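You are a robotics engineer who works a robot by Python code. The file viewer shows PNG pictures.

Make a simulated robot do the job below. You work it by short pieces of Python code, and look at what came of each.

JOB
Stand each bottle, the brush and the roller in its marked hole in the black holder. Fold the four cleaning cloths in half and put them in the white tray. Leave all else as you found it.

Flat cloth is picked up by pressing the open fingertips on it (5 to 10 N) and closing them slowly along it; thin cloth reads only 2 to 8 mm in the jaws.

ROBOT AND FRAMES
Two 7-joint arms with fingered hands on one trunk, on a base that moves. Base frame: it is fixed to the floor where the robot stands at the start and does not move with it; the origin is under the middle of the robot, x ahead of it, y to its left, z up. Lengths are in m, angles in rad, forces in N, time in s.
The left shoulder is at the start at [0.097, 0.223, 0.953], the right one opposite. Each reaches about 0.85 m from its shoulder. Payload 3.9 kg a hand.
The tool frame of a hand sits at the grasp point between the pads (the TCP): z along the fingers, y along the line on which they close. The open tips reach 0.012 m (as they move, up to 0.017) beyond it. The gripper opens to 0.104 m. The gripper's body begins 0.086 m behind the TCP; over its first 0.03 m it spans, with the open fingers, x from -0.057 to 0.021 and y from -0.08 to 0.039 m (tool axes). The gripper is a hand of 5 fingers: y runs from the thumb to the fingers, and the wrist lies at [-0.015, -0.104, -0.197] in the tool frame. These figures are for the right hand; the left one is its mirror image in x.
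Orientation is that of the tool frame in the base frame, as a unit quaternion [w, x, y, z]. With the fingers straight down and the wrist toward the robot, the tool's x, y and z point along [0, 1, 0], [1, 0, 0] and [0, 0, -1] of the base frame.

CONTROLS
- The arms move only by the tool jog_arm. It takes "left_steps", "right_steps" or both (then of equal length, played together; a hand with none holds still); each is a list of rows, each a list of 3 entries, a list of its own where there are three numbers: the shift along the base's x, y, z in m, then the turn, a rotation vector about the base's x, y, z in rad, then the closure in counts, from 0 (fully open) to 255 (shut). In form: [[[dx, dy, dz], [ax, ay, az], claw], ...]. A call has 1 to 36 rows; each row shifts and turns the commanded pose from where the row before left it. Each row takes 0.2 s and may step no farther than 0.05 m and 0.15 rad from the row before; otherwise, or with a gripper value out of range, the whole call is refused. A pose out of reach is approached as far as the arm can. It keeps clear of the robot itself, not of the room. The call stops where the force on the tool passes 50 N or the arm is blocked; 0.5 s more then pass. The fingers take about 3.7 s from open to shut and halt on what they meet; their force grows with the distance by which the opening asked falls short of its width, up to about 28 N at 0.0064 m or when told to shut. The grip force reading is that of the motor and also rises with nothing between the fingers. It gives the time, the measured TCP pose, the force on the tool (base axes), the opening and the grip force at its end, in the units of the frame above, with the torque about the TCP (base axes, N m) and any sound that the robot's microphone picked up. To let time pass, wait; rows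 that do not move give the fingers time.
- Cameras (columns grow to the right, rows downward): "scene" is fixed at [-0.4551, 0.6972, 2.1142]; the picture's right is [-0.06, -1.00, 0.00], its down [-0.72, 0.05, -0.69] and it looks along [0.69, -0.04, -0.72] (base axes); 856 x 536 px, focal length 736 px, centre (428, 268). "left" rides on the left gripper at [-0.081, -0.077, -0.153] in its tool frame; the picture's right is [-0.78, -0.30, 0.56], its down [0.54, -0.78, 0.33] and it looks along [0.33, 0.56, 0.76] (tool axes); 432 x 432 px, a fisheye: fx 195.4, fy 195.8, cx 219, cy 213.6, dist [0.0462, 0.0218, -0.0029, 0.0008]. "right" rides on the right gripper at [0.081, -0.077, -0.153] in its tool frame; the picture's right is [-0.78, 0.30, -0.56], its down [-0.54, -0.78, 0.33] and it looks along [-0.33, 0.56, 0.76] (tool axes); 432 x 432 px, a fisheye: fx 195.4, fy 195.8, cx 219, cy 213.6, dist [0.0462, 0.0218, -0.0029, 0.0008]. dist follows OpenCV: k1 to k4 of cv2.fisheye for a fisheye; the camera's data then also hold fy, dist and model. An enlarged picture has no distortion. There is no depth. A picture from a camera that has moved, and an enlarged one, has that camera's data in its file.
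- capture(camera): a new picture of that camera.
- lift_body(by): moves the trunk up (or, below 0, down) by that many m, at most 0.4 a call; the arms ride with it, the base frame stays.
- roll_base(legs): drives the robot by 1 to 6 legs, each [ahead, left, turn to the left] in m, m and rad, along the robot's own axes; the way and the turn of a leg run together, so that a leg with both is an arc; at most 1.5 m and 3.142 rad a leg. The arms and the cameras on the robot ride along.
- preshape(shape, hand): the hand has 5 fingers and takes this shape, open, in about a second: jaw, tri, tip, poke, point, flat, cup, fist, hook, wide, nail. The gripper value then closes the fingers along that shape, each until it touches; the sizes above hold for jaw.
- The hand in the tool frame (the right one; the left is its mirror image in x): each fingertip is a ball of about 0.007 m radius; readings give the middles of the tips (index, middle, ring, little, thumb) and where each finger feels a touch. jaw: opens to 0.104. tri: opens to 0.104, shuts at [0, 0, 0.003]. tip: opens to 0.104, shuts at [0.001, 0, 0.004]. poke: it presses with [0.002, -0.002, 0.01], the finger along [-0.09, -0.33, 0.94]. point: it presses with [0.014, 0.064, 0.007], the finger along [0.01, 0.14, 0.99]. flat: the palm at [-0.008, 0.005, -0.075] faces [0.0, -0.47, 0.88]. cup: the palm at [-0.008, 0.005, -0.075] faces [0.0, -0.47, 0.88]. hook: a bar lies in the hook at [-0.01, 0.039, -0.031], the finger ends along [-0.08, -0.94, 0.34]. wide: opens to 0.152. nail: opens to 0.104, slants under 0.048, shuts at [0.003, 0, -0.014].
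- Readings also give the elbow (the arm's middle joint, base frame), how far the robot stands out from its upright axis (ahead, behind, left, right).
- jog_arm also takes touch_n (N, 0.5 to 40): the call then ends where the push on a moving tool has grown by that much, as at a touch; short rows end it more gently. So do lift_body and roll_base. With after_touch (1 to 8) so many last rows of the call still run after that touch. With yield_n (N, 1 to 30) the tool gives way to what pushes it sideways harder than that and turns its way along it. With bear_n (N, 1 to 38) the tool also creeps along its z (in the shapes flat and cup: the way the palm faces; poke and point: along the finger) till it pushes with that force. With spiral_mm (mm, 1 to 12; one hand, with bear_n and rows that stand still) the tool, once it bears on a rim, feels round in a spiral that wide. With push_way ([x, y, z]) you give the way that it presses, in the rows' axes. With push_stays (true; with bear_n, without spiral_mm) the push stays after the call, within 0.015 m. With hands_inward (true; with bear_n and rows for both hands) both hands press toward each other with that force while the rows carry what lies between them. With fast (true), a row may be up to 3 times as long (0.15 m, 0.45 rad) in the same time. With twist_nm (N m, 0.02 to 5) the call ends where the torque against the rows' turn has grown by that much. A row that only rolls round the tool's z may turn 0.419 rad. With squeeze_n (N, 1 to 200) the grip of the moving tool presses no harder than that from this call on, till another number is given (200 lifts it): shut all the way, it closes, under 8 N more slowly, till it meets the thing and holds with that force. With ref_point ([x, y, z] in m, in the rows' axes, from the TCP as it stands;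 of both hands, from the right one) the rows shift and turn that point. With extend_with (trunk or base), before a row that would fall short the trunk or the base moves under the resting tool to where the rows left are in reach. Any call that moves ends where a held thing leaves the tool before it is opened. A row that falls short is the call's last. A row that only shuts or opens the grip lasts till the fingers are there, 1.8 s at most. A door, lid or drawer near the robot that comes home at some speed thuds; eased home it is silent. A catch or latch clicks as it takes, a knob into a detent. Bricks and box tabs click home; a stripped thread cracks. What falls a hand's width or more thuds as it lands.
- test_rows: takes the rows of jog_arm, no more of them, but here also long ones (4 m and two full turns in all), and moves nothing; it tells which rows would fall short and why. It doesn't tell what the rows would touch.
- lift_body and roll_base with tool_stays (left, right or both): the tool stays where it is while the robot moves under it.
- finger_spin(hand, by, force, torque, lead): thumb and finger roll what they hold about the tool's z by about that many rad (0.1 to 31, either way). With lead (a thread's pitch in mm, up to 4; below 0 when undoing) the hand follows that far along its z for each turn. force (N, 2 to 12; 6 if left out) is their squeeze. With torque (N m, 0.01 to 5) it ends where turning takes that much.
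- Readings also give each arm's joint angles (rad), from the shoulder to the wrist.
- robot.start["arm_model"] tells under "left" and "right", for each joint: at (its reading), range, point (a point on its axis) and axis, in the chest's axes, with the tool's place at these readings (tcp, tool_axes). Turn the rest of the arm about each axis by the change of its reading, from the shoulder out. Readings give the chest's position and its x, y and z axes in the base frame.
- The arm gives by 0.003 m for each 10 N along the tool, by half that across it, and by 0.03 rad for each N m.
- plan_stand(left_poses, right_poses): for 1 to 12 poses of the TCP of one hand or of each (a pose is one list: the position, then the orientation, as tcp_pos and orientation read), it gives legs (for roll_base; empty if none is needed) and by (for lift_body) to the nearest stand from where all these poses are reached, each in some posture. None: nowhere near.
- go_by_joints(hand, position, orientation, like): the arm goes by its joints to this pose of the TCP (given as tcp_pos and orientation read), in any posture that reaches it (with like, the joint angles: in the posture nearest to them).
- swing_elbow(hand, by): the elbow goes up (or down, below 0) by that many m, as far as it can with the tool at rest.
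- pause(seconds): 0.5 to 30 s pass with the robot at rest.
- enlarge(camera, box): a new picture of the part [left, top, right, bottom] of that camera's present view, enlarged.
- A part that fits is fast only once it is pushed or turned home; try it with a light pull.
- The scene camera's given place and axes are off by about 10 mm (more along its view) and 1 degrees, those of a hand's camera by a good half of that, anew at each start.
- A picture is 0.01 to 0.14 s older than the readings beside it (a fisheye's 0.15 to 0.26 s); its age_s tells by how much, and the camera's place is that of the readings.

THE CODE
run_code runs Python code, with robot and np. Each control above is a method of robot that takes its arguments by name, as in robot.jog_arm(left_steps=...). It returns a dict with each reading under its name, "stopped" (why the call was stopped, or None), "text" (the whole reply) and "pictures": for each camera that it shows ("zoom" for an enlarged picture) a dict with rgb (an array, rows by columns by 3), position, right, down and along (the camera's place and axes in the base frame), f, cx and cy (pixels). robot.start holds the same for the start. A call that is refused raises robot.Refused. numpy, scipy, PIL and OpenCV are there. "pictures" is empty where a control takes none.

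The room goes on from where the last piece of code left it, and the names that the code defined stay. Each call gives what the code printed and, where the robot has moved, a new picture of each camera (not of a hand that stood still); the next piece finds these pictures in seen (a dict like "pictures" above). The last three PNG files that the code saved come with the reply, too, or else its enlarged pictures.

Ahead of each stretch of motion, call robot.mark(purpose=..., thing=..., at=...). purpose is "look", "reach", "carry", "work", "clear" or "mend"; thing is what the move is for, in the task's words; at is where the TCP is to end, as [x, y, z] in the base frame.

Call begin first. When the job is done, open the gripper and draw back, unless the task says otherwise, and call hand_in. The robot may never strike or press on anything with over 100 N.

Request:
begin()

```text
The code runs in /workdir/runs/start0.
t: 0.0
left_tcp_pos: [0.4174, 0.465, 1.0432]
left_orientation: [0.0, 0.707, 0.707, -0.001]
left_contact_force: [0.0, 0.0, 0.0]
left_moment: [0.0, 0.0, 0.0]
left_finger_gap: 0.1037
left_grasp_force: 0.1
left_shape: jaw
left_fingertips: [[-0.0056, 0.0576, 0.0033], [0.0105, 0.0594, 0.0045], [0.0272, 0.0594, -0.0002], [0.042, 0.0569, -0.0178], [-0.0003, -0.0591, 0.0025]]
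left_joint angles: [2.752, 1.435, -1.497, 1.724, 1.648, -1.857, 0.302]
left_elbow: [0.138, 0.545, 1.004]
right_tcp_pos: [0.4353, 0.0394, 1.0315]
right_orientation: [-0.001, 0.707, 0.707, -0.001]
right_contact_force: [0.0, 0.0, 0.0]
right_moment: [0.0, 0.0, 0.0]
right_finger_gap: 0.1037
right_grasp_force: 0.1
right_shape: jaw
right_fingertips: [[0.0061, 0.0578, 0.0031], [-0.0112, 0.0597, 0.0045], [-0.0277, 0.0588, -0.0004], [-0.0435, 0.0567, -0.0191], [-0.0005, -0.0595, 0.0022]]
right_joint angles: [2.627, 0.223, -1.422, 1.745, -1.447, 1.719, -1.602]
right_elbow: [0.334, -0.276, 1.175]
trunk travel left (down, up): [-0.094, 0.298]
robot x, y, heading: [0.0017, 0.0019, -0.004]
stands out: [0.51, 0.45, 0.61, 0.33]
chest position: [0.0611, 0.0021, 0.965]
chest axes: [[0.9508, -0.0007, -0.3098], [0.0, 1.0, -0.0022], [0.3098, 0.0021, 0.9508]]
at 0 s; pictures: scene, right, left
```

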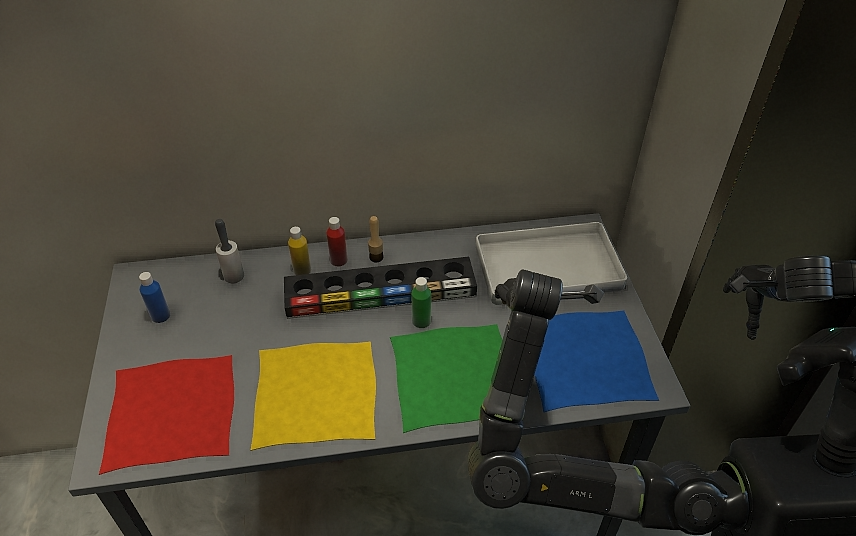

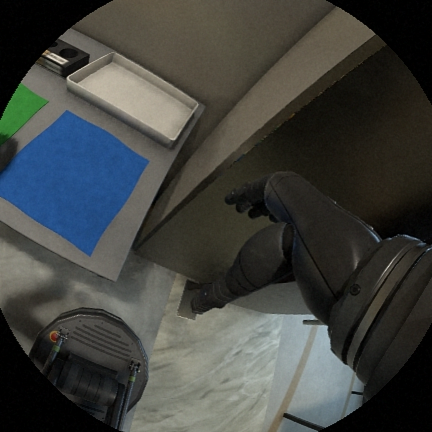

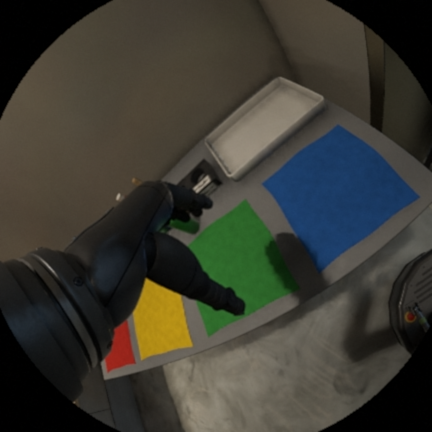

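```python
from PIL import Image
print(robot.start.keys())
for k,v in robot.start['pictures'].items():
    print(k,{a:(b if a!='rgb' else b.shape) for a,b in v.items()})
print(robot.start['arm_model'])
Z={}
for n,b in [('a',[275,230,385,330]),('b',[375,230,485,330]),('c',[130,200,400,340])]:
    r=robot.enlarge(camera='scene',box=b); Z[n]=r['pictures']['zoom']
    print({a:(b if a!='rgb' else b.shape) for a,b in Z[n].items()})
```

```text
dict_keys(['stopped', 'text', 't', 'left_tcp_pos', 'left_orientation', 'left_contact_force', 'left_moment', 'left_finger_gap', 'left_grasp_force', 'left_shape', 'left_fingertips', 'left_joint angles', 'left_elbow', 'right_tcp_pos', 'right_orientation', 'right_contact_force', 'right_moment', 'right_finger_gap', 'right_grasp_force', 'right_shape', 'right_fingertips', 'right_joint angles', 'right_elbow', 'trunk travel left (down, up)', 'robot x, y, heading', 'stands out', 'chest position', 'chest axes', 'pictures', 'arm_model'])
scene {'position': array([-0.4551,  0.6972,  2.1142]), 'right': array([-0.0632, -0.998 ,  0.    ]), 'down': array([-0.7204,  0.0456, -0.692 ]), 'along': array([ 0.6907, -0.0437, -0.7219]), 'f': 736.3, 'cx': 428.0, 'cy': 268.0, 'age_s': 0.09, 'rgb': (536, 856, 3)}
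right {'position': array([0.3603, 0.1205, 1.1833]), 'right': array([ 0.2981, -0.7762,  0.5556]), 'down': array([-0.777 , -0.5354, -0.3311]), 'along': array([ 0.5544, -0.333 , -0.7627]), 'f': 195.4, 'cx': 219.0, 'cy': 213.6, 'fy': 195.8, 'dist': array([ 0.0462,  0.0218, -0.0029,  0.0008]), 'model': 'fisheye', 'age_s': 0.196, 'rgb': (432, 432, 3)}
left {'position': array([0.3406, 0.384 , 1.1959]), 'right': array([-0.2976, -0.776 , -0.556 ]), 'down': array([-0.7775,  0.535 , -0.3305]), 'along': array([ 0.5539,  0.3339, -0.7627]), 'f': 195.4, 'cx': 219.0, 'cy': 213.6, 'fy': 195.8, 'dist': array([ 0.0462,  0.0218, -0.0029,  0.0008]), 'model': 'fisheye', 'age_s': 0.245, 'rgb': (432, 432, 3)}
{'left': {'at': [2.75273, 1.43431, -1.49697, 1.72439, 1.64794, -1.8572, 0.30142], 'range': [[-1.15192, 2.96706], [-0.40143, 2.56563], [-2.56563, 2.56563], [0.03491, 2.51327], [-2.86234, 2.86234], [-2.00713, 2.00713], [-3.00197, 3.00197]], 'point': [[0.038, 0.1515, 0.0005], [0.0379, 0.221, 0.0007], [0.0429, 0.3183, 0.0133], [0.0606, 0.5427, 0.0615], [0.0909, 0.534, 0.1551], [0.1512, 0.4749, 0.3426], [0.1963, 0.475, 0.3111]], 'axis': [[0.0007, -1.0, -0.0021], [-0.9261, -0.0014, 0.3773], [-0.0507, -0.9905, -0.128], [0.9511, -0.0088, -0.3087], [-0.2933, 0.2874, -0.9118], [-0.1697, -0.9542, -0.2462], [-0.8196, -0.002, 0.5729]], 'slides': [False, False, False, False, False, False, False], 'tcp': [0.3116, 0.4605, 0.1874], 'tool_axes': [[-0.0004, 1.0, 0.003], [0.9508, -0.0006, 0.3098], [0.3098, 0.003, -0.9508]]}, 'right': {'at': [2.62637, 0.22253, -1.42262, 1.74515, -1.4474, 1.71897, -1.60239], 'range': [[-1.15192, 2.96706], [-0.40143, 2.56563], [-2.56563, 2.56563], [0.03491, 2.51327], [-2.86234, 2.86234], [-2.00713, 2.00713], [-3.00197, 3.00197]], 'point': [[0.0382, -0.1556, -0.0001], [0.0382, -0.2251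, -0.0003], [0.0853, -0.247, 0.0832], [0.1947, -0.2786, 0.2832], [0.194, -0.184, 0.3118], [0.1724, 0.0191, 0.3352], [0.2175, 0.0193, 0.3037]], 'axis': [[0.0007, -1.0, -0.0021], [0.8711, 0.0016, -0.4911], [0.4792, -0.2221, 0.8491], [-0.8774, -0.1455, 0.4571], [-0.1048, 0.988, 0.1134], [-0.5725, 0.0333, -0.8192], [0.8198, 0.0033, -0.5727]], 'slides': [False, False, False, False, False, False, False], 'tcp': [0.3328, 0.0349, 0.1801], 'tool_axes': [[-0.0017, 1.0, 0.0034], [0.9507, 0.0006, 0.31], [0.31, 0.0037, -0.9507]]}}
{'position': array([-0.4551,  0.6972,  2.1142]), 'right': array([-0.0632, -0.998 ,  0.    ]), 'down': array([-0.7204,  0.0456, -0.692 ]), 'along': array([ 0.6907, -0.0437, -0.7219]), 'f': 3946.7, 'cx': 953.3, 'cy': 203.7, 'age_s': 0.09, 'rgb': (536, 856, 3)}
{'position': array([-0.4551,  0.6972,  2.1142]), 'right': array([-0.0632, -0.998 ,  0.    ]), 'down': array([-0.7204,  0.0456, -0.692 ]), 'along': array([ 0.6907, -0.0437, -0.7219]), 'f': 3946.7, 'cx': 417.3, 'cy': 203.7, 'age_s': 0.09, 'rgb': (536, 856, 3)}
{'position': array([-0.4551,  0.6972,  2.1142]), 'right': array([-0.0632, -0.998 ,  0.    ]), 'down': array([-0.7204,  0.0456, -0.692 ]), 'along': array([ 0.6907, -0.0437, -0.7219]), 'f': 2334.4, 'cx': 944.8, 'cy': 261.7, 'age_s': 0.09, 'rgb': (536, 856, 3)}
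at 0 s; pictures: 002_zoom.png, 003_zoom.png, 004_zoom.png
```

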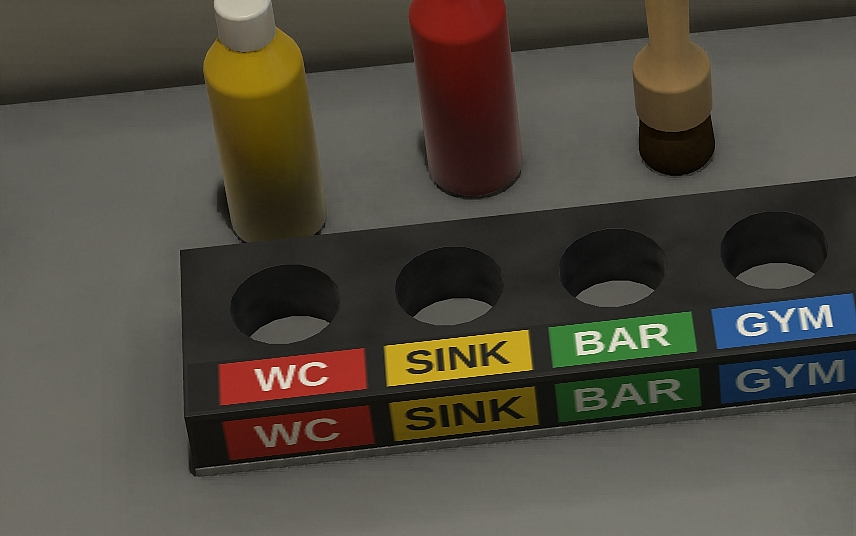

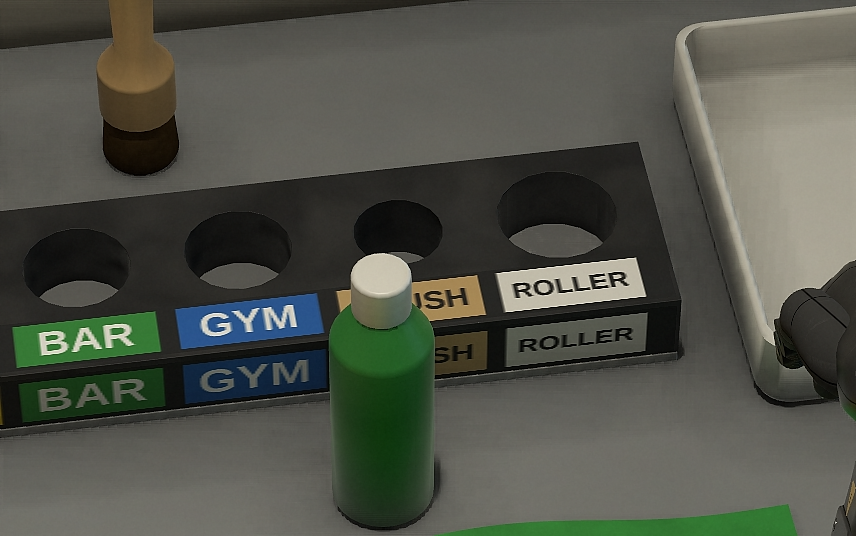

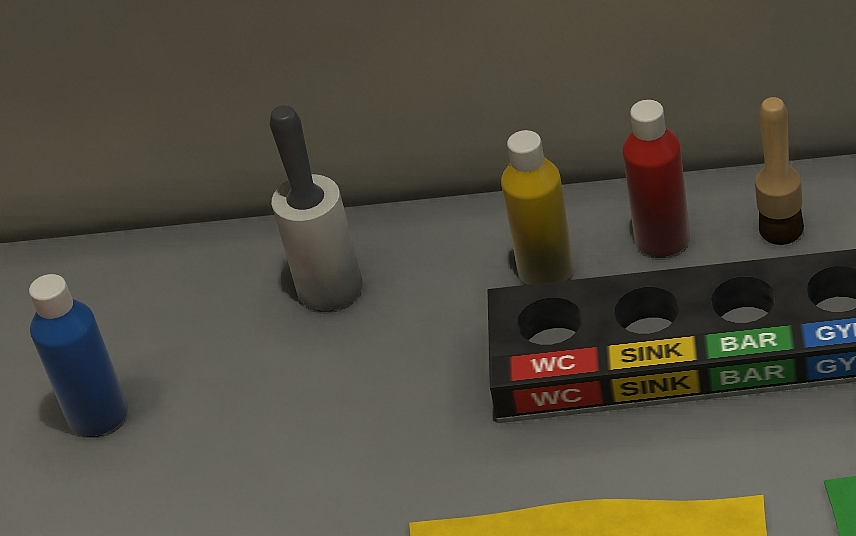

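```python
import cv2
from scipy.spatial.transform import Rotation as Rot
np.set_printoptions(precision=4,suppress=True,linewidth=150)
def ray(p,u,v):
    if p.get('model')=='fisheye':
        K=np.array([[p['f'],0,p['cx']],[0,p['fy'],p['cy']],[0,0,1.]])
        xd=(u-p['cx'])/p['f']; yd=(v-p['cy'])/p['fy']; rd=np.hypot(xd,yd); th=rd;k=p['dist']
        for _ in range(30):
            f=th*(1+k[0]*th**2+k[1]*th**4+k[2]*th**6+k[3]*th**8)-rd
            df=1+3*k[0]*th**2+5*k[1]*th**4+7*k[2]*th**6+9*k[3]*th**8
            th-=f/df
        s=np.sin(th)/max(rd,1e-9); c=np.array([xd*s,yd*s,np.cos(th)])
    else:
        c=np.array([(u-p['cx'])/p['f'],(v-p['cy'])/p['f'],1.])
    d=c[0]*np.array(p['right'])+c[1]*np.array(p['down'])+c[2]*np.array(p['along'])
    return np.array(p['position'],float),d/np.linalg.norm(d)
def proj(p,X):
    X=np.array(X,float)-p['position']
    c=np.array([X@p['right'],X@p['down'],X@p['along']])
    if p.get('model')=='fisheye':
        r=np.hypot(c[0],c[1]); th=np.arctan2(r,c[2]);k=p['dist']
        rd=th*(1+k[0]*th**2+k[1]*th**4+k[2]*th**6+k[3]*th**8)
        return np.array([p['cx']+p['f']*rd*c[0]/r,p['cy']+p['fy']*rd*c[1]/r])
    return np.array([p['cx']+p['f']*c[0]/c[2],p['cy']+p['f']*c[1]/c[2]])
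def onz(p,u,v,z):
    o,d=ray(p,u,v); return o+d*(z-o[2])/d[2]
def tri(obs):
    A=np.zeros((3,3));b=np.zeros(3);R=[]
    for p,u,v in obs:
        o,d=ray(p,u,v);M=np.eye(3)-np.outer(d,d);A+=M;b+=M@o;R.append((o,M))
    X=np.linalg.solve(A,b)
    return X,[round(float(np.linalg.norm(M@(X-o))),4) for o,M in R]
S0=robot.start['pictures']
def up(p,name,s=2.5,box=None):
    im=Image.fromarray(p['rgb'])
    if box: im=im.crop(box)
    im.resize((int(im.width*s),int(im.height*s)),Image.LANCZOS).save(name)
up(S0['left'],'l.png');up(S0['right'],'r.png');up(S0['scene'],'s.png',2)
```

```text
at 0 s; pictures: l.png, r.png, s.png
```

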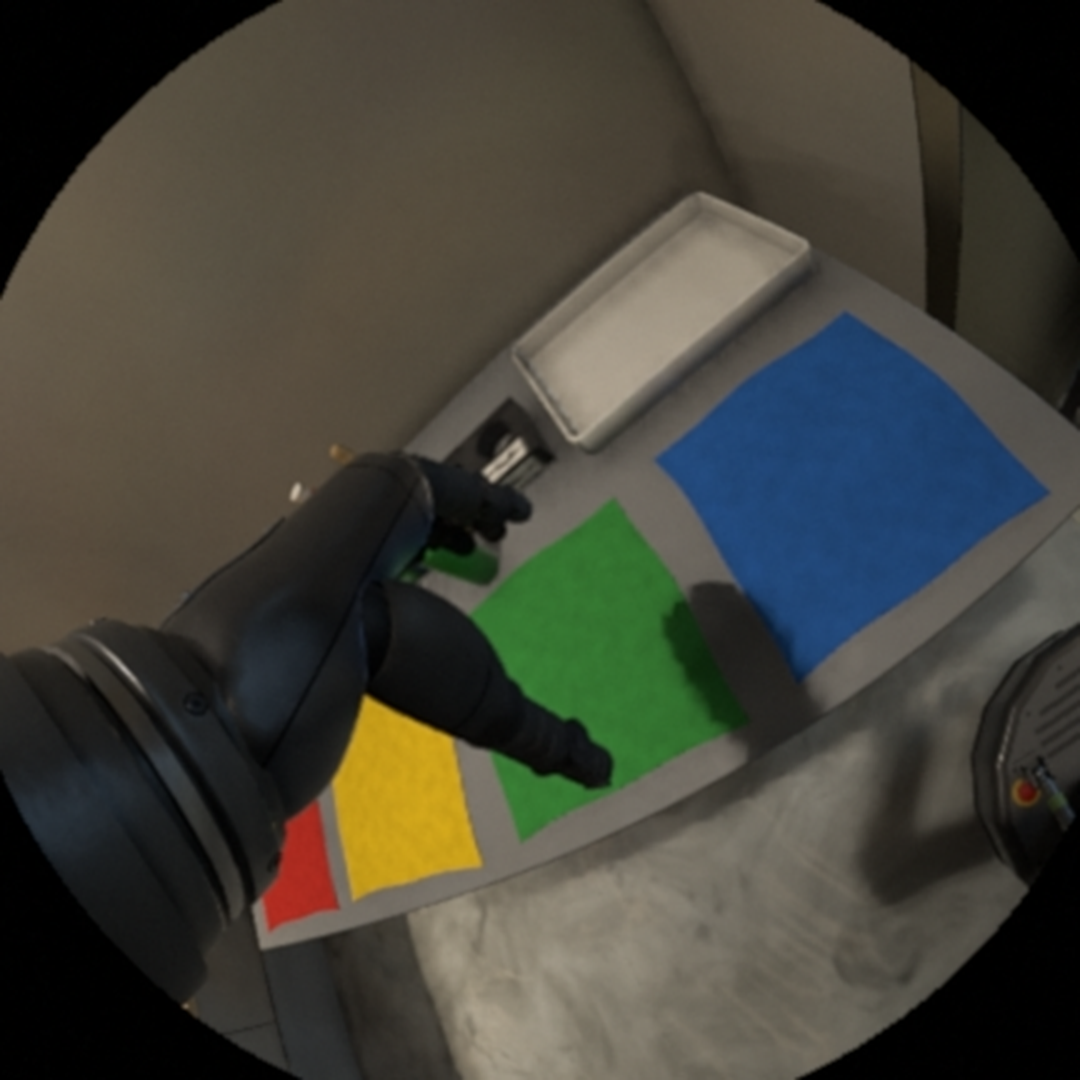

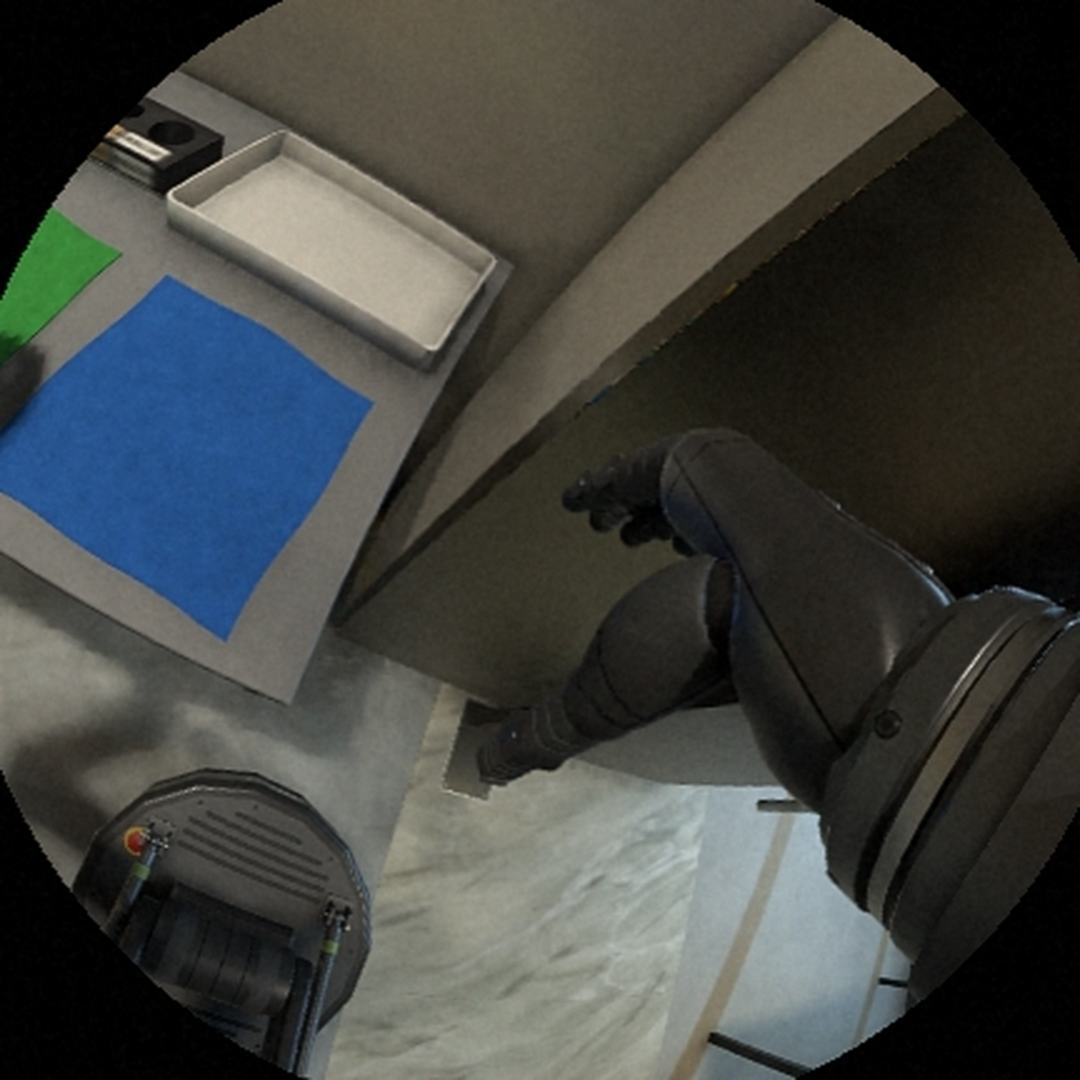

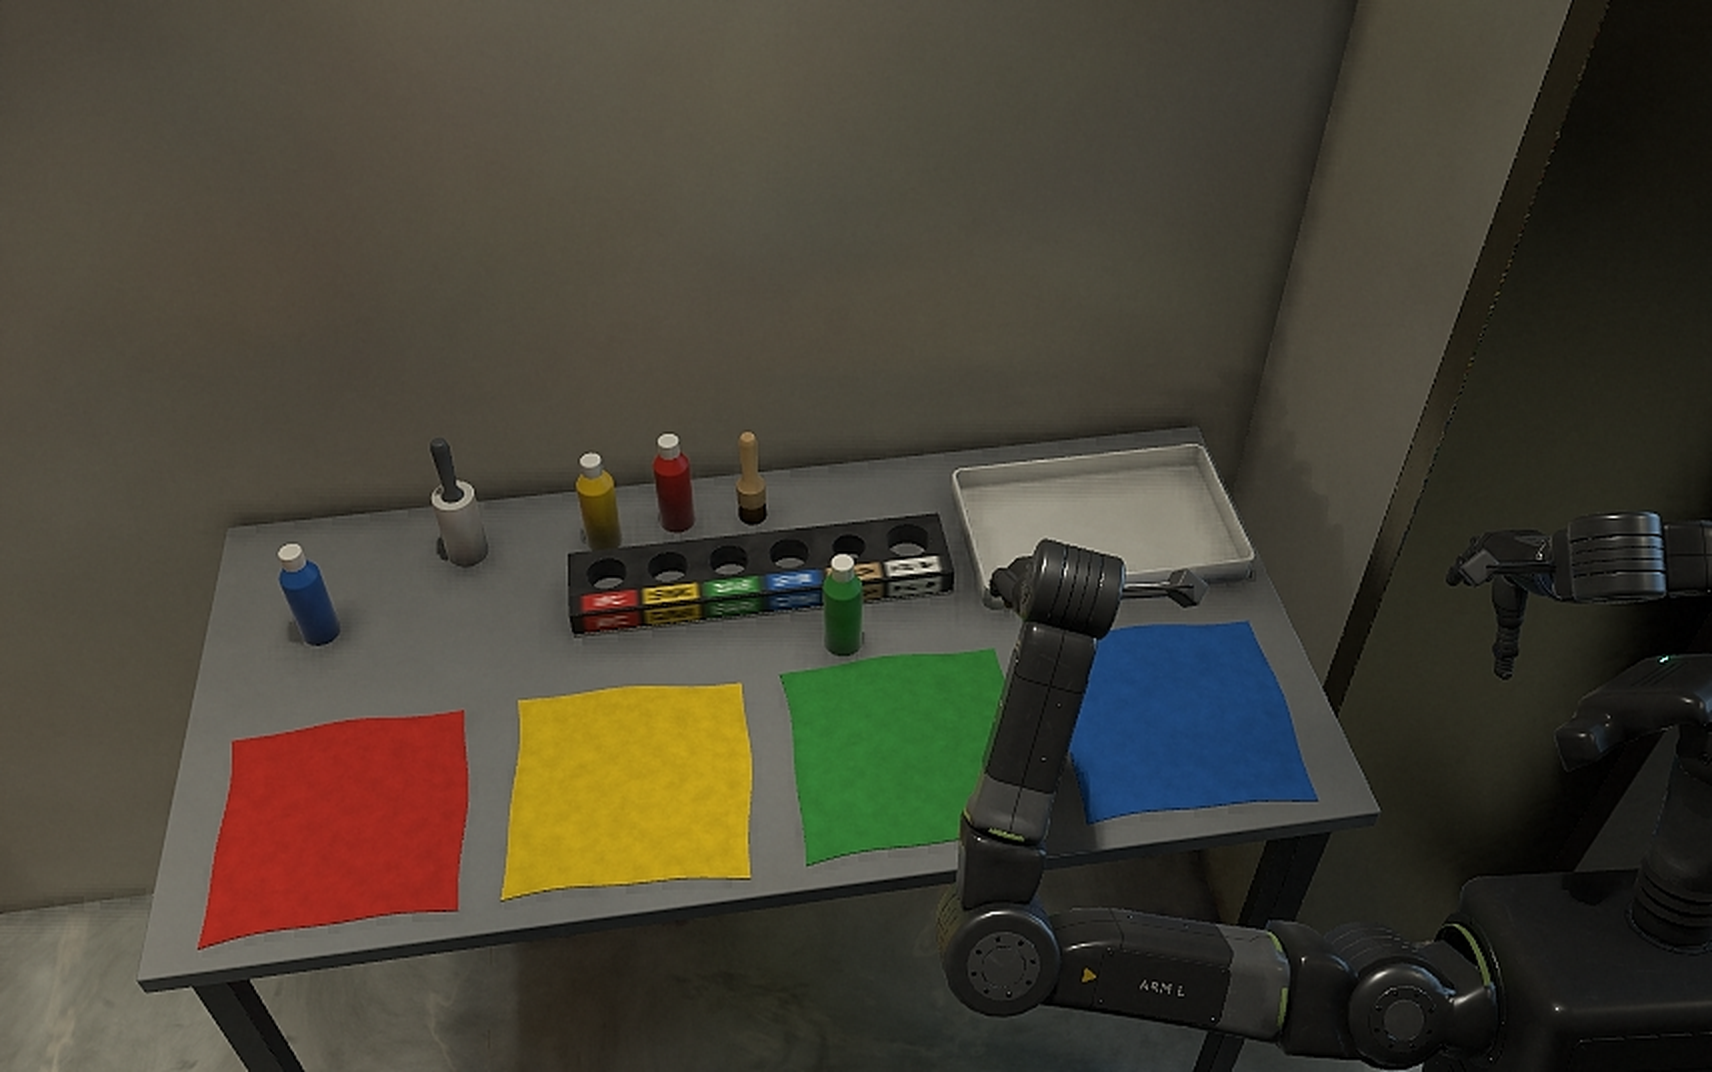

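```python
Sc,L0,R0=S0['scene'],S0['left'],S0['right']
def s2(u,v): return (Sc,u/2,v/2)
def l2(u,v): return (L0,u/2.5,v/2.5)
def r2(u,v): return (R0,u/2.5,v/2.5)
pts={'blueFR':[s2(1251,622),l2(846,311),r2(374,403)],
'blueNR':[s2(1317,800),l2(1050,492),r2(227,641)],
'blueNL':[s2(1088,823),l2(800,681)],
'blueFL':[l2(656,460),r2(167,275)],
'greenFR':[s2(995,649),l2(615,498),r2(123,255)],
'greenNL':[s2(807,865),l2(521,842)],
'yelNR':[s2(750,878),l2(482,866)],
'yelNL':[s2(501,899),l2(353,900)],
'redNR':[s2(458,910),l2(338,908)],
'redNL':[s2(199,948),l2(270,931)],
'tabNR':[s2(1379,811),r2(291,703)],
'tabNL':[s2(138,980),l2(262,948)],
'tabFR':[s2(1198,427),r2(514,265)],
'holderFRtop':[s2(939,514),l2(511,398),r2(223,137)],
}
for k,o in pts.items():
    print(k,*tri(o), (tri(o[1:])[0] if len(o)==3 else ''))
```

```text
blueFR [0.6466 0.1674 0.7952] [0.0089, 0.0045, 0.0055] [0.6527 0.1697 0.7929]
blueNR [0.3977 0.1546 0.7885] [0.0045, 0.0005, 0.005] [0.3986 0.1574 0.7941]
blueNL [0.3807 0.4036 0.7917] [0.0033, 0.0033] 
blueFL [0.6385 0.4207 0.7898] [0.0032, 0.0032] 
greenFR [0.6228 0.4711 0.7939] [0.0055, 0.0048, 0.0056] [0.6317 0.4783 0.7848]
greenNL [0.3474 0.698  0.7957] [0.0024, 0.0024] 
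yelNR [0.3352 0.7559 0.7959] [0.0017, 0.0017] 
yelNL [0.3277 1.0055 0.7916] [0.0002, 0.0002] 
redNR [0.3193 1.0478 0.7904] [0.0004, 0.0004] 
redNL [0.2943 1.2981 0.7833] [0.0025, 0.0025] 
tabNR [0.3832 0.0901 0.7809] [0.0039, 0.0039] 
tabNL [0.2645 1.3499 0.7808] [0.0028, 0.0028] 
tabFR [0.9671 0.1519 0.8115] [0.0045, 0.0045] 
holderFRtop [0.8049 0.5183 0.8341] [0.004, 0.0057, 0.0061] [0.8223 0.5288 0.8225]
at 0 s; pictures: none, as the robot has not moved
```

```python
T=0.79
for k,(u,v) in dict(tabNR=(1379,811),tabNL=(138,980),tabFR=(1198,427),tabFL=(228,527)).items(): print(k,onz(Sc,u/2,v/2,T))
for k,(u,v) in dict(trayFL=(953,469),trayFR=(1203,444),trayNR=(1255,557)).items(): print(k,onz(Sc,u/2,v/2,T+0.035))
print('tray',tri([s2(953,469),l2(512,352),r2(283,128)]),tri([s2(1203,444),l2(698,191),r2(498,258)]),tri([s2(1255,557),l2(812,243),r2(433,353)]),tri([l2(582,443),r2(166,193)]))
for k,(u,v) in dict(a=(335,625),b=(400,662),c=(480,700),d=(445,790),e=(490,798),f=(700,785),g=(560,760)).items(): print('floor',k,onz(R0,u/2.5,v/2.5,0))
for z in (0.2,0.3):
  for k,(u,v) in dict(a=(75,885),b=(130,795),c=(210,770),d=(290,793),e=(360,875),f=(370,950)).items(): print('base',z,k,onz(R0,u/2.5,v/2.5,z))
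print('estop',tri([l2(1025,792),r2(135,840)]))
print('pillar edge', [onz(Sc,1330/2,680/2,z) for z in (0.3,0.6,0.9)],[onz(Sc,1570/2,0,z) for z in (1.2,1.5,1.7)])
# vertical line triangulation: azimuth planes
def az(p,u,v):
    o,d=ray(p,u,v);return o[:2],d[:2]/np.linalg.norm(d[:2])
def tri2(obs):
    A=np.zeros((2,2));b=np.zeros(2)
    for p,u,v in obs:
        o,d=az(p,u,v);M=np.eye(2)-np.outer(d,d);A+=M;b+=M@o
    return np.linalg.solve(A,b)
print('pillar light edge',tri2([s2(1450,345),l2(920,200),r2(700,280)]))
print('dark edge',tri2([s2(1480,345),l2(960,200),r2(730,285)]))
print('corner',tri2([s2(1310,200),l2(700,110),r2(700,150)]))
```

```text
tabNR [0.3753 0.091  0.79  ]
tabNL [0.2626 1.347  0.79  ]
tabFR [0.9849 0.1466 0.79  ]
tabFL [0.8772 1.4013 0.79  ]
trayFL [0.8881 0.489  0.825 ]
trayFR [0.9142 0.1621 0.825 ]
trayNR [0.7135 0.145  0.825 ]
tray (array([0.8813, 0.4926, 0.8351]), [0.0034, 0.0061, 0.0066]) (array([0.9059, 0.1705, 0.8404]), [0.0066, 0.0064, 0.0062]) (array([0.7109, 0.1513, 0.8351]), [0.0058, 0.0039, 0.0026]) (array([0.6814, 0.4718, 0.8342]), [0.0067, 0.0067])
floor a [0.6452 0.0348 0.    ]
floor b [ 0.6445 -0.1487  0.    ]
floor c [ 0.6533 -0.3856  0.    ]
floor d [ 0.403  -0.3849  0.    ]
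floor e [ 0.426  -0.5105  0.    ]
floor f [ 0.6945 -1.2969  0.    ]
floor g [ 0.5949 -0.682   0.    ]
base 0.2 a [-0.0489  0.2538  0.2   ]
base 0.2 b [0.1377 0.2346 0.2   ]
base 0.2 c [0.2439 0.1303 0.2   ]
base 0.2 d [ 0.2709 -0.0165  0.2   ]
base 0.2 e [ 0.1767 -0.1998  0.2   ]
base 0.2 f [ 0.0398 -0.2737  0.2   ]
base 0.3 a [-0.0073  0.2403  0.3   ]
base 0.3 b [0.1603 0.223  0.3   ]
base 0.3 c [0.2558 0.1293 0.3   ]
base 0.3 d [ 0.28   -0.0026  0.3   ]
base 0.3 e [ 0.1954 -0.1672  0.3   ]
base 0.3 f [ 0.0724 -0.2336  0.3   ]
estop (array([0.0881, 0.1888, 0.2668]), [0.0034, 0.0034])
pillar edge [array([ 0.9233, -0.1311,  0.3   ]), array([0.6954, 0.0059, 0.6   ]), array([0.4674, 0.1429, 0.9   ])] [array([ 1.3387, -0.3612,  1.2   ]), array([ 0.7501, -0.0139,  1.5   ]), array([0.3576, 0.2176, 1.7   ])]
pillar light edge [0.6736 0.0335]
dark edge [0.6234 0.0333]
corner [1.0191 0.0691]
at 0 s; pictures: none, as the robot has not moved
```

```python
def zoom(cam,cx,cy,w,h=None):
    if h is None: h=w*536/856 if cam=='scene' else w
    return robot.enlarge(camera=cam,box=[cx-w/2,cy-h/2,cx+w/2,cy+h/2])['pictures']['zoom']
Z['blue']=zoom('scene',155,297,130)
Z['roller']=zoom('scene',230,252,130)
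Z['yrb']=zoom('scene',337,247,130)
for k in ['blue','roller','yrb']: print(Z[k]['f'],Z[k]['cx'],Z[k]['cy'])
```

```text
4848.4 2225.6 77.0
4848.4 1731.8 373.4
4848.4 1027.2 406.3
at 0 s; pictures: 005_zoom.png, 006_zoom.png, 007_zoom.png
```

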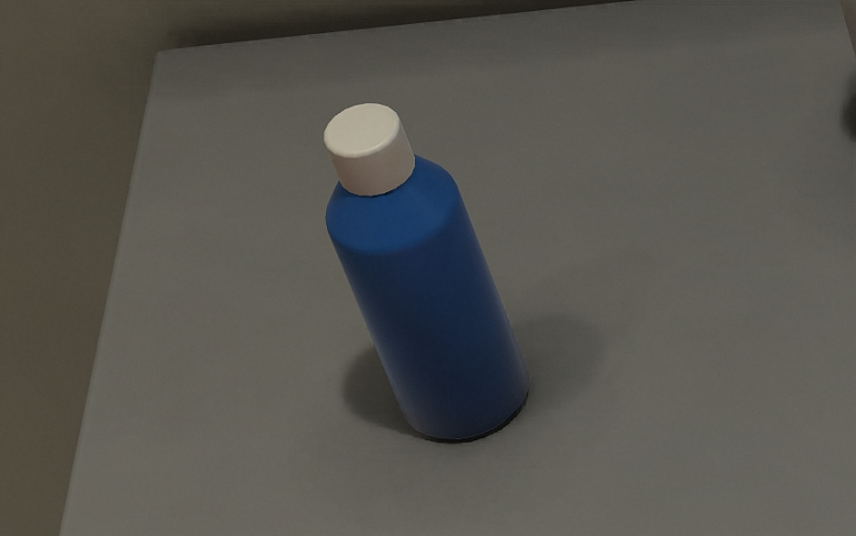

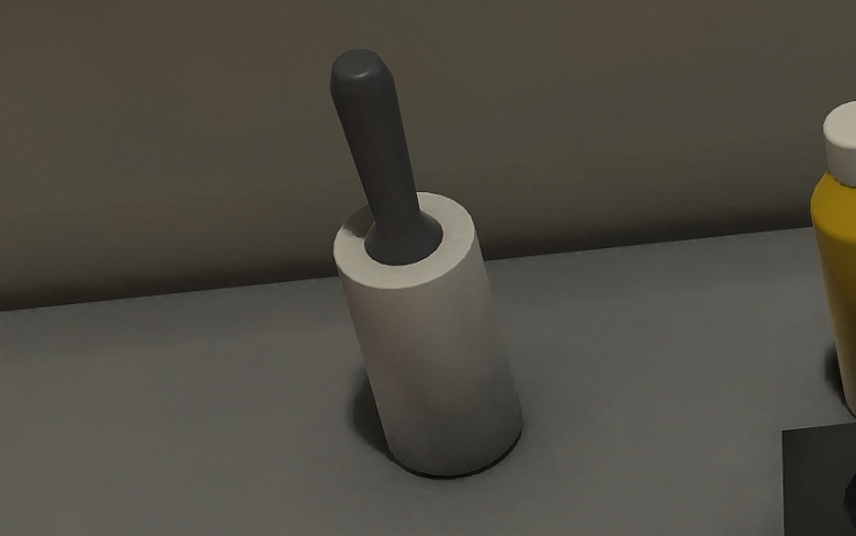

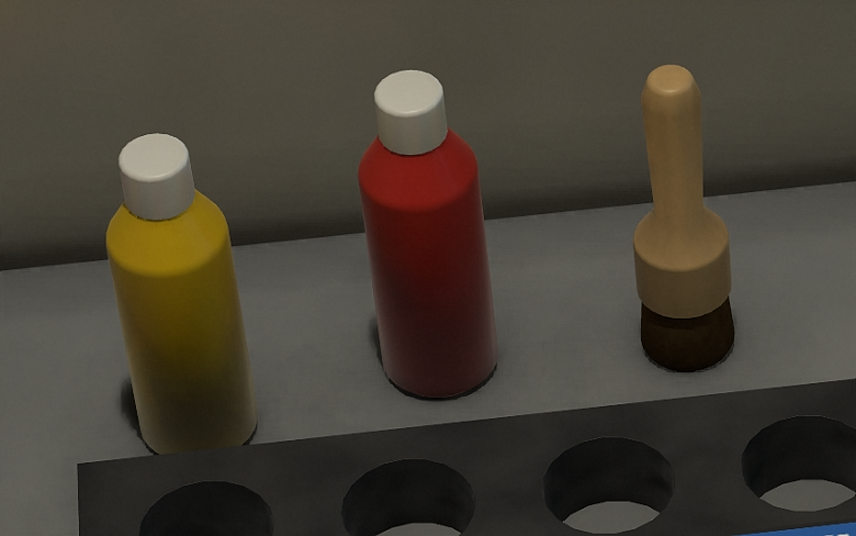

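```python
def circ(p,uv,z):
    P=np.array([onz(p,u,v,z)[:2] for u,v in uv])
    A=np.c_[2*P,np.ones(len(P))];b=(P**2).sum(1)
    s=np.linalg.lstsq(A,b,rcond=None)[0]
    return s[:2],float(np.sqrt(s[2]+s[:2]@s[:2]))
def hgt(p,u,v,xy):
    o,d=ray(p,u,v);t=((np.array(xy)-o[:2])@d[:2])/(d[:2]@d[:2]);X=o+t*d
    return X
for n,p,uv,top in [('blue',Z['blue'],[(404,415),(425,435),(456,440),(495,430),(520,410),(528,385)],(362,129)),
  ('roller',Z['roller'],[(388,450),(410,470),(445,476),(485,467),(512,448),(521,422)],(356,64)),
  ('red',Z['yrb'],[(384,368),(405,391),(440,397),(475,387),(496,360)],(409,92)),
  ('brush',Z['yrb'],[(641,340),(655,362),(686,370),(718,360),(734,335)],(670,78)),
  ('green',Z['b'],[(333,492),(350,518),(385,527),(418,517),(435,490)],(380,273))]:
    c,r=circ(p,uv,T);print(n,c,r,hgt(p,*top,c))
print('yellow',onz(Z['yrb'],154,156,T+0.143))
print('holder height',hgt(Z['a'],184,415,onz(Z['a'],192,475,T)[:2]),hgt(Z['b'],681,299,onz(Z['b'],679,359,T)[:2]))
HZ=T+0.04
for n,p,uv in [('h0',Z['a'],[(231,308),(340,300),(285,264),(285,344)]),('h1',Z['a'],[(396,289),(503,282),(450,246),(450,325)]),('h2',Z['a'],[(559,270),(665,264),(612,228),(612,307)]),('h3',Z['b'],[(185,252),(292,247),(238,211),(238,289)]),('h4',Z['b'],[(354,234),(443,230),(398,200),(420,260)]),('h5',Z['b'],[(497,216),(617,212),(557,171),(557,257)])]:
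    print(n,circ(p,uv,HZ))
for p,u,v in [(Z['a'],180,250),(Z['a'],184,415),(Z['b'],638,142),(Z['b'],681,299)]: print(onz(p,u,v,HZ))
cl={'red':[(233,741),(464,711),(458,910),(199,948)],'yellow':[(519,700),(741,683),(750,878),(501,899)],'green':[(780,675),(995,649),None,(807,865)],'blue':[None,(1251,622),(1317,800),(1088,823)]}
for k,v in cl.items(): print(k,[onz(Sc,q[0]/2,q[1]/2,T)[:2] if q else None for q in v])
```

```text
blue [0.6955 1.2519] 0.021704911531133422 [0.6959 1.2512 0.9273]
roller [0.8141 1.0961] 0.02510628531697104 [0.8144 1.0952 0.974 ]
red [0.8523 0.8393] 0.021689692456361674 [0.8524 0.8386 0.9267]
brush [0.8571 0.7449] 0.017818632774692044 [0.8571 0.7444 0.9238]
green [0.6423 0.6424] 0.022279763399260393 [0.6423 0.6431 0.9272]
yellow [0.8175 0.9273 0.933 ]
holder height [0.6698 0.9567 0.8294] [0.7085 0.5072 0.8297]
h0 (array([0.7314, 0.9166]), 0.023895411110793345)
h1 (array([0.7379, 0.8448]), 0.023680586553749078)
h2 (array([0.7442, 0.7731]), 0.023726261711338216)
h3 (array([0.7503, 0.7008]), 0.023838829372915503)
h4 (array([0.7567, 0.629 ]), 0.019854074430008282)
h5 (array([0.7635, 0.5572]), 0.02688173362840375)
[0.7669 0.9653 0.83  ]
[0.6692 0.9566 0.83  ]
[0.8062 0.5162 0.83  ]
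[0.7082 0.5072 0.83  ]
red [array([0.5437, 1.32  ]), array([0.569 , 1.0716]), array([0.3191, 1.0477]), array([0.2932, 1.2965])]
yellow [array([0.5807, 1.0117]), array([0.5891, 0.7621]), array([0.337 , 0.7553]), array([0.3288, 1.006 ])]
green [array([0.5978, 0.7176]), array([0.6204, 0.4676]), None, array([0.3484, 0.6967])]
blue [None, array([0.6422, 0.1609]), array([0.3929, 0.1525]), array([0.38  , 0.4004])]
at 0 s; pictures: none, as the robot has not moved
```

```python
AM=robot.start['arm_model']
st=robot.start
def Rdown(yaw=0,pitch=0,roll=0):
    # fingers down, wrist toward robot; yaw about z; pitch>0: fingers lean forward; roll about the heading axis
    R0_=np.array([[0,1,0],[1,0,0],[0,0,-1.]]).T
    return Rot.from_euler('z',yaw).as_matrix()@Rot.from_euler('y',-pitch).as_matrix()@Rot.from_euler('x',roll).as_matrix()@R0_
def q_of(R):
    q=Rot.from_matrix(R).as_quat();return [float(q[3]),float(q[0]),float(q[1]),float(q[2])]
def R_of(q): return Rot.from_quat([q[1],q[2],q[3],q[0]]).as_matrix()
def fk(h,q):
    m=AM[h];R=np.eye(3);t=np.zeros(3);pts=[]
    for i in range(7):
        p=np.array(m['point'][i]);a=np.array(m['axis'][i]);a=a/np.linalg.norm(a)
        pts.append(R@p+t)
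        Ri=Rot.from_rotvec(a*(q[i]-m['at'][i])).as_matrix()
        t=R@(p-Ri@p)+t;R=R@Ri
    return R@np.array(m['tcp'])+t,R@np.array(m['tool_axes']).T,np.array(pts)
def pose(p,R): return [float(x) for x in p]+q_of(R)
A0=0.0895
objs=dict(blue=[0.6955,1.2519],roller=[0.8141,1.0961],yellow=[0.8225,0.928],red=[0.8523,0.8393],brush=[0.8571,0.7449],green=[0.6423,0.6424])
holes=dict(red=[0.7314,0.9166],yellow=[0.7379,0.8448],green=[0.7442,0.7731],blue=[0.7503,0.7008],brush=[0.7567,0.629],roller=[0.7635,0.5572])
Rd=Rdown(A0)
Lp=[pose(objs[k]+[0.92],Rd) for k in ['blue','roller','yellow']]+[pose(holes[k]+[1.0],Rd) for k in ['blue','roller','yellow']]
Rp=[pose(objs[k]+[0.92],Rd) for k in ['green','brush','red']]+[pose(holes[k]+[1.0],Rd) for k in ['green','brush','red']]
print(robot.plan_stand(left_poses=Lp,right_poses=Rp))
print(onz(Sc,735,440,1.05),onz(Sc,735,440,1.0),onz(Sc,780,375,1.3))
for h in ['left','right']:
    p,R,pts=fk(h,st[h+'_joint angles']);C=np.array(st['chest axes']).T
    print(C@p+st['chest position'],(pts@C.T+st['chest position']))
```

```text
{'stopped': None, 'text': 'legs: [[0.3, 0.75, 0.0]]\nby: 0.2', 'legs': [[0.3, 0.75, 0.0]], 'by': 0.2, 'pictures': {}}
[0.1424 0.1562 1.05  ] [0.1705 0.1308 1.    ] [0.0951 0.1882 1.3   ]
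[0.4154 0.463  1.0453] [[0.0974 0.1536 0.9534]
 [0.0974 0.2231 0.9534]
 [0.106  0.3204 0.9636]
 [0.1377 0.5449 1.0033]
 [0.1955 0.5365 1.0829]
 [0.3111 0.478  1.2426]
 [0.3442 0.478  1.1986]]
[0.4332 0.0371 1.0335] [[ 0.0974 -0.1535  0.9534]
 [ 0.0973 -0.223   0.9534]
 [ 0.1679 -0.2448  1.0183]
 [ 0.3338 -0.2762  1.1747]
 [ 0.342  -0.1816  1.202 ]
 [ 0.3287  0.0216  1.2307]
 [ 0.3618  0.0217  1.1867]]
at 0 s; pictures: scene
```

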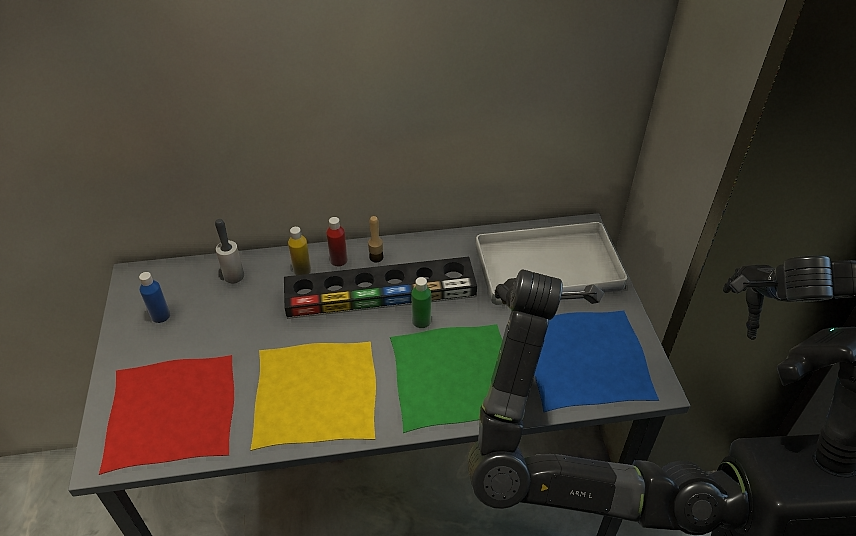

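```python
Z['rh']=zoom('scene',770,305,130)
Z['body']=zoom('scene',740,440,230)
Z['rb']=zoom('right',100,350,200)
for h in ['right','left']:
    R=R_of(st[h+'_orientation']);
    for t in st[h+'_fingertips']: print(h,proj(Z['rh'],R@np.array(t)+st[h+'_tcp_pos']))
```

```text
Traceback (most recent call last):
  File "code8", line 4, in <module>
    Z['rb']=zoom('right',100,350,200)
            ~~~~^^^^^^^^^^^^^^^^^^^^^
  File "code5", line 4, in zoom
    return robot.enlarge(camera=cam,box=[cx-w/2,cy-h/2,cx+w/2,cy+h/2])['pictures']['zoom']
           ~~~~~~~~~~~~~^^^^^^^^^^^^^^^^^^^^^^^^^^^^^^^^^^^^^^^^^^^^^^
Refused: 450.0 is not a number from 0 to 432
at 0 s; pictures: 010_zoom.png, 011_zoom.png
```

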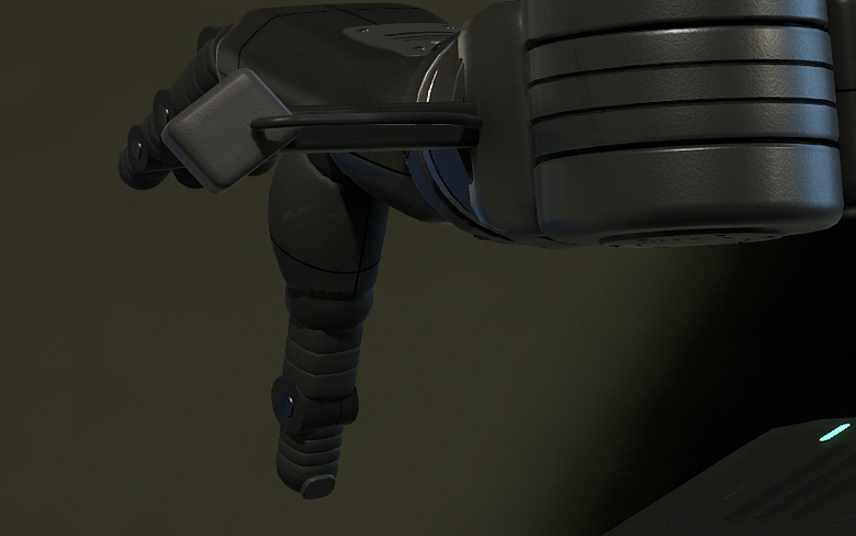

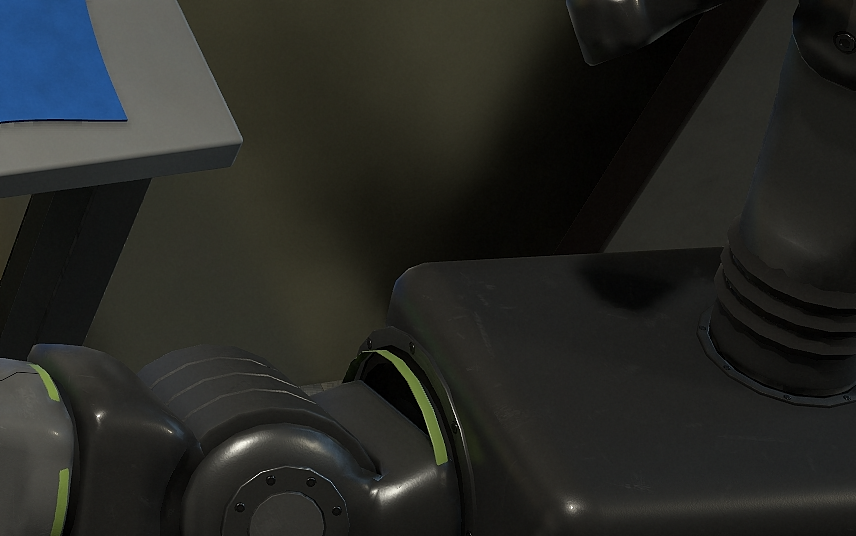

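```python
for h in ['right']:
    R=R_of(st[h+'_orientation']);
    for t in st[h+'_fingertips']: print(h,proj(Z['rh'],R@np.array(t)+st[h+'_tcp_pos']))
for h in ['right','left']:
    R=R_of(st[h+'_orientation']);
    for t in st[h+'_fingertips']: print(h,proj(S0[h],R@np.array(t)+st[h+'_tcp_pos'])*2.5)
for x in [0.55,0.6,0.65,0.7,0.75,0.8,0.85]:
    print(x,[robot.plan_stand(left_poses=[pose([x,0.22,z],Rdown())])['text'].replace('\n',' ') for z in (0.8,0.92,1.05)])
```

```text
right [127.1244 152.2469]
right [179.571  148.0808]
right [238.8636 136.7809]
right [312.1207  97.1986]
right [291.0201 451.3923]
right [573.6919 507.6748]
right [601.3417 526.5612]
right [633.4501 543.5982]
right [684.9484 552.4493]
right [495.7636 778.4762]
left [521.3492 505.9013]
left [495.6343 523.3039]
left [463.2901 539.1798]
left [415.5787 548.2288]
left [601.282  770.8508]
0.55 ['legs: [] by: 0.0', 'legs: [] by: 0.0', 'legs: [] by: 0.0']
0.6 ['legs: [] by: 0.0', 'legs: [] by: 0.0', 'legs: [] by: 0.0']
0.65 ['legs: [] by: 0.0', 'legs: [] by: 0.0', 'legs: [[0.075, 0.0, 0.0]] by: 0.0']
0.7 ['legs: [] by: 0.0', 'legs: [[0.075, 0.0, 0.0]] by: 0.0', 'legs: [[0.075, 0.0, 0.0]] by: 0.1']
0.75 ['legs: [[0.075, 0.0, 0.0]] by: 0.0', 'legs: [[0.075, 0.0, 0.0]] by: 0.0', 'legs: [[0.15, 0.0, 0.0]] by: 0.0']
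0.8 ['legs: [[0.15, 0.0, 0.0]] by: 0.0', 'legs: [[0.15, 0.0, 0.0]] by: 0.0', 'legs: [[0.15, 0.0, 0.0], [0.0, 0.0, -0.262]] by: 0.0']
0.85 ['legs: [[0.15, 0.0, 0.0]] by: 0.0', 'legs: [[0.15, 0.0, 0.0], [0.0, 0.0, -0.262]] by: 0.0', 'legs: [[0.3, -0.15, 0.0]] by: 0.0']
at 0 s; pictures: scene
```

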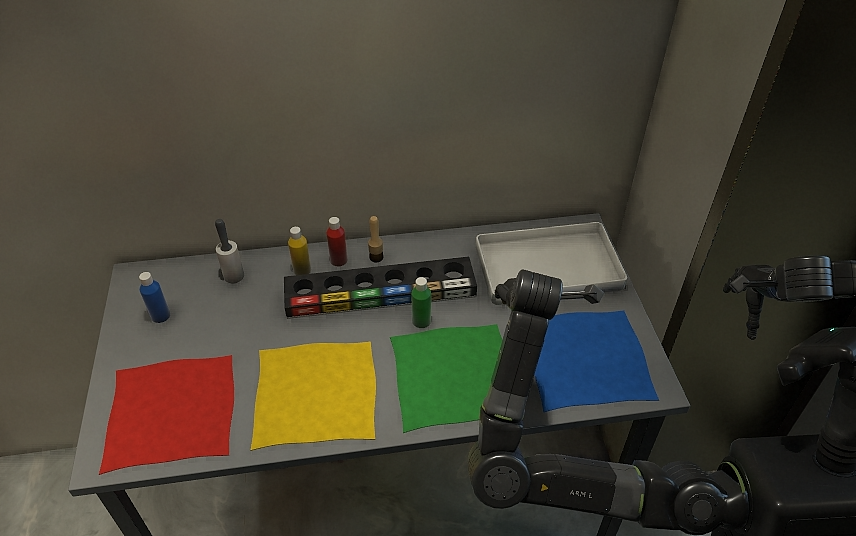

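```python
from scipy.optimize import least_squares
def ik(h,p,R,q0,cp,C,w=0.002):
    lo,hi=np.array(AM[h]['range']).T
    pc=C.T@(np.array(p)-cp);Rc=C.T@R
    def f(q):
        a,b,_=fk(h,q);return np.r_[a-pc,0.2*Rot.from_matrix(b@Rc.T).as_rotvec(),w*(q-q0)]
    s=least_squares(f,np.clip(q0,lo+0.051,hi-0.051),bounds=(lo+0.05,hi-0.05))
    return s.x,float(np.linalg.norm(s.fun[:6])),fk(h,s.x)[2]@C.T+cp
C=np.array(st['chest axes']).T;cp=np.array(st['chest position'])
for x in [0.65,0.7,0.75,0.8,0.85]:
    q,e,pts=ik('left',[x,0.22,0.92],Rdown(),np.array(st['left_joint angles']),cp,C)
    print(x,q,round(e,4),pts[3])
    d=np.array([x,0.25,0.92])-st['left_tcp_pos']
    print(robot.test_rows(left_steps=[[list(d),[0,0,0],0]])['text'])
```

```text
0.65 [ 2.2656  0.7648 -1.6173  1.5548  1.38   -1.3403  0.8166] 0.0 [0.3299 0.4355 1.0458]
every row is in reach
left fingertips at the last pose, as now bent (base frame): [[0.707, 0.243, 0.919], [0.708, 0.26, 0.918], [0.709, 0.277, 0.921], [0.706, 0.292, 0.94], [0.59, 0.249, 0.92]]
0.7 [ 2.2294  0.6468 -1.6185  1.3077  1.3932 -1.2897  0.6918] 0.0 [0.355  0.4045 1.0452]
every row is in reach
left fingertips at the last pose, as now bent (base frame): [[0.757, 0.243, 0.919], [0.758, 0.26, 0.918], [0.759, 0.277, 0.921], [0.756, 0.292, 0.94], [0.64, 0.249, 0.92]]
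0.75 [ 2.1953  0.499  -1.6166  0.9993  1.4285 -1.2405  0.531 ] 0.0 [0.3806 0.3623 1.0436]
every row is in reach
left fingertips at the last pose, as now bent (base frame): [[0.807, 0.243, 0.919], [0.808, 0.26, 0.918], [0.809, 0.277, 0.921], [0.806, 0.292, 0.94], [0.69, 0.249, 0.92]]
0.8 [ 2.1582  0.2609 -1.6009  0.5038  1.5032 -1.1957  0.2613] 0.0002 [0.4072 0.2883 1.04  ]
every row is in reach
left fingertips at the last pose, as now bent (base frame): [[0.857, 0.243, 0.919], [0.858, 0.26, 0.918], [0.859, 0.277, 0.921], [0.856, 0.292, 0.94], [0.74, 0.249, 0.92]]
0.85 [ 2.1222  0.0797 -1.5673  0.1302  1.5349 -1.0724  0.0654] 0.0255 [0.4162 0.2292 1.031 ]
left hand would fall short: row 1 (row 1: joint 4 at its end (1 is at the shoulder); short by 0.051 m and 0.0 rad; no clear posture reaches the last pose from here; it does with the base 0.1 m ahead and 0.0 to the left; it does with the tool turned by [0.0, -0.524, 0.0] rad about the base axes; with extend_with the robot looks for a place from which the rows are in reach)
left fingertips at the last pose, as now bent (base frame): [[0.907, 0.243, 0.919], [0.908, 0.26, 0.918], [0.909, 0.277, 0.921], [0.906, 0.292, 0.94], [0.79, 0.249, 0.92]]
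at 0 s; pictures: scene
```

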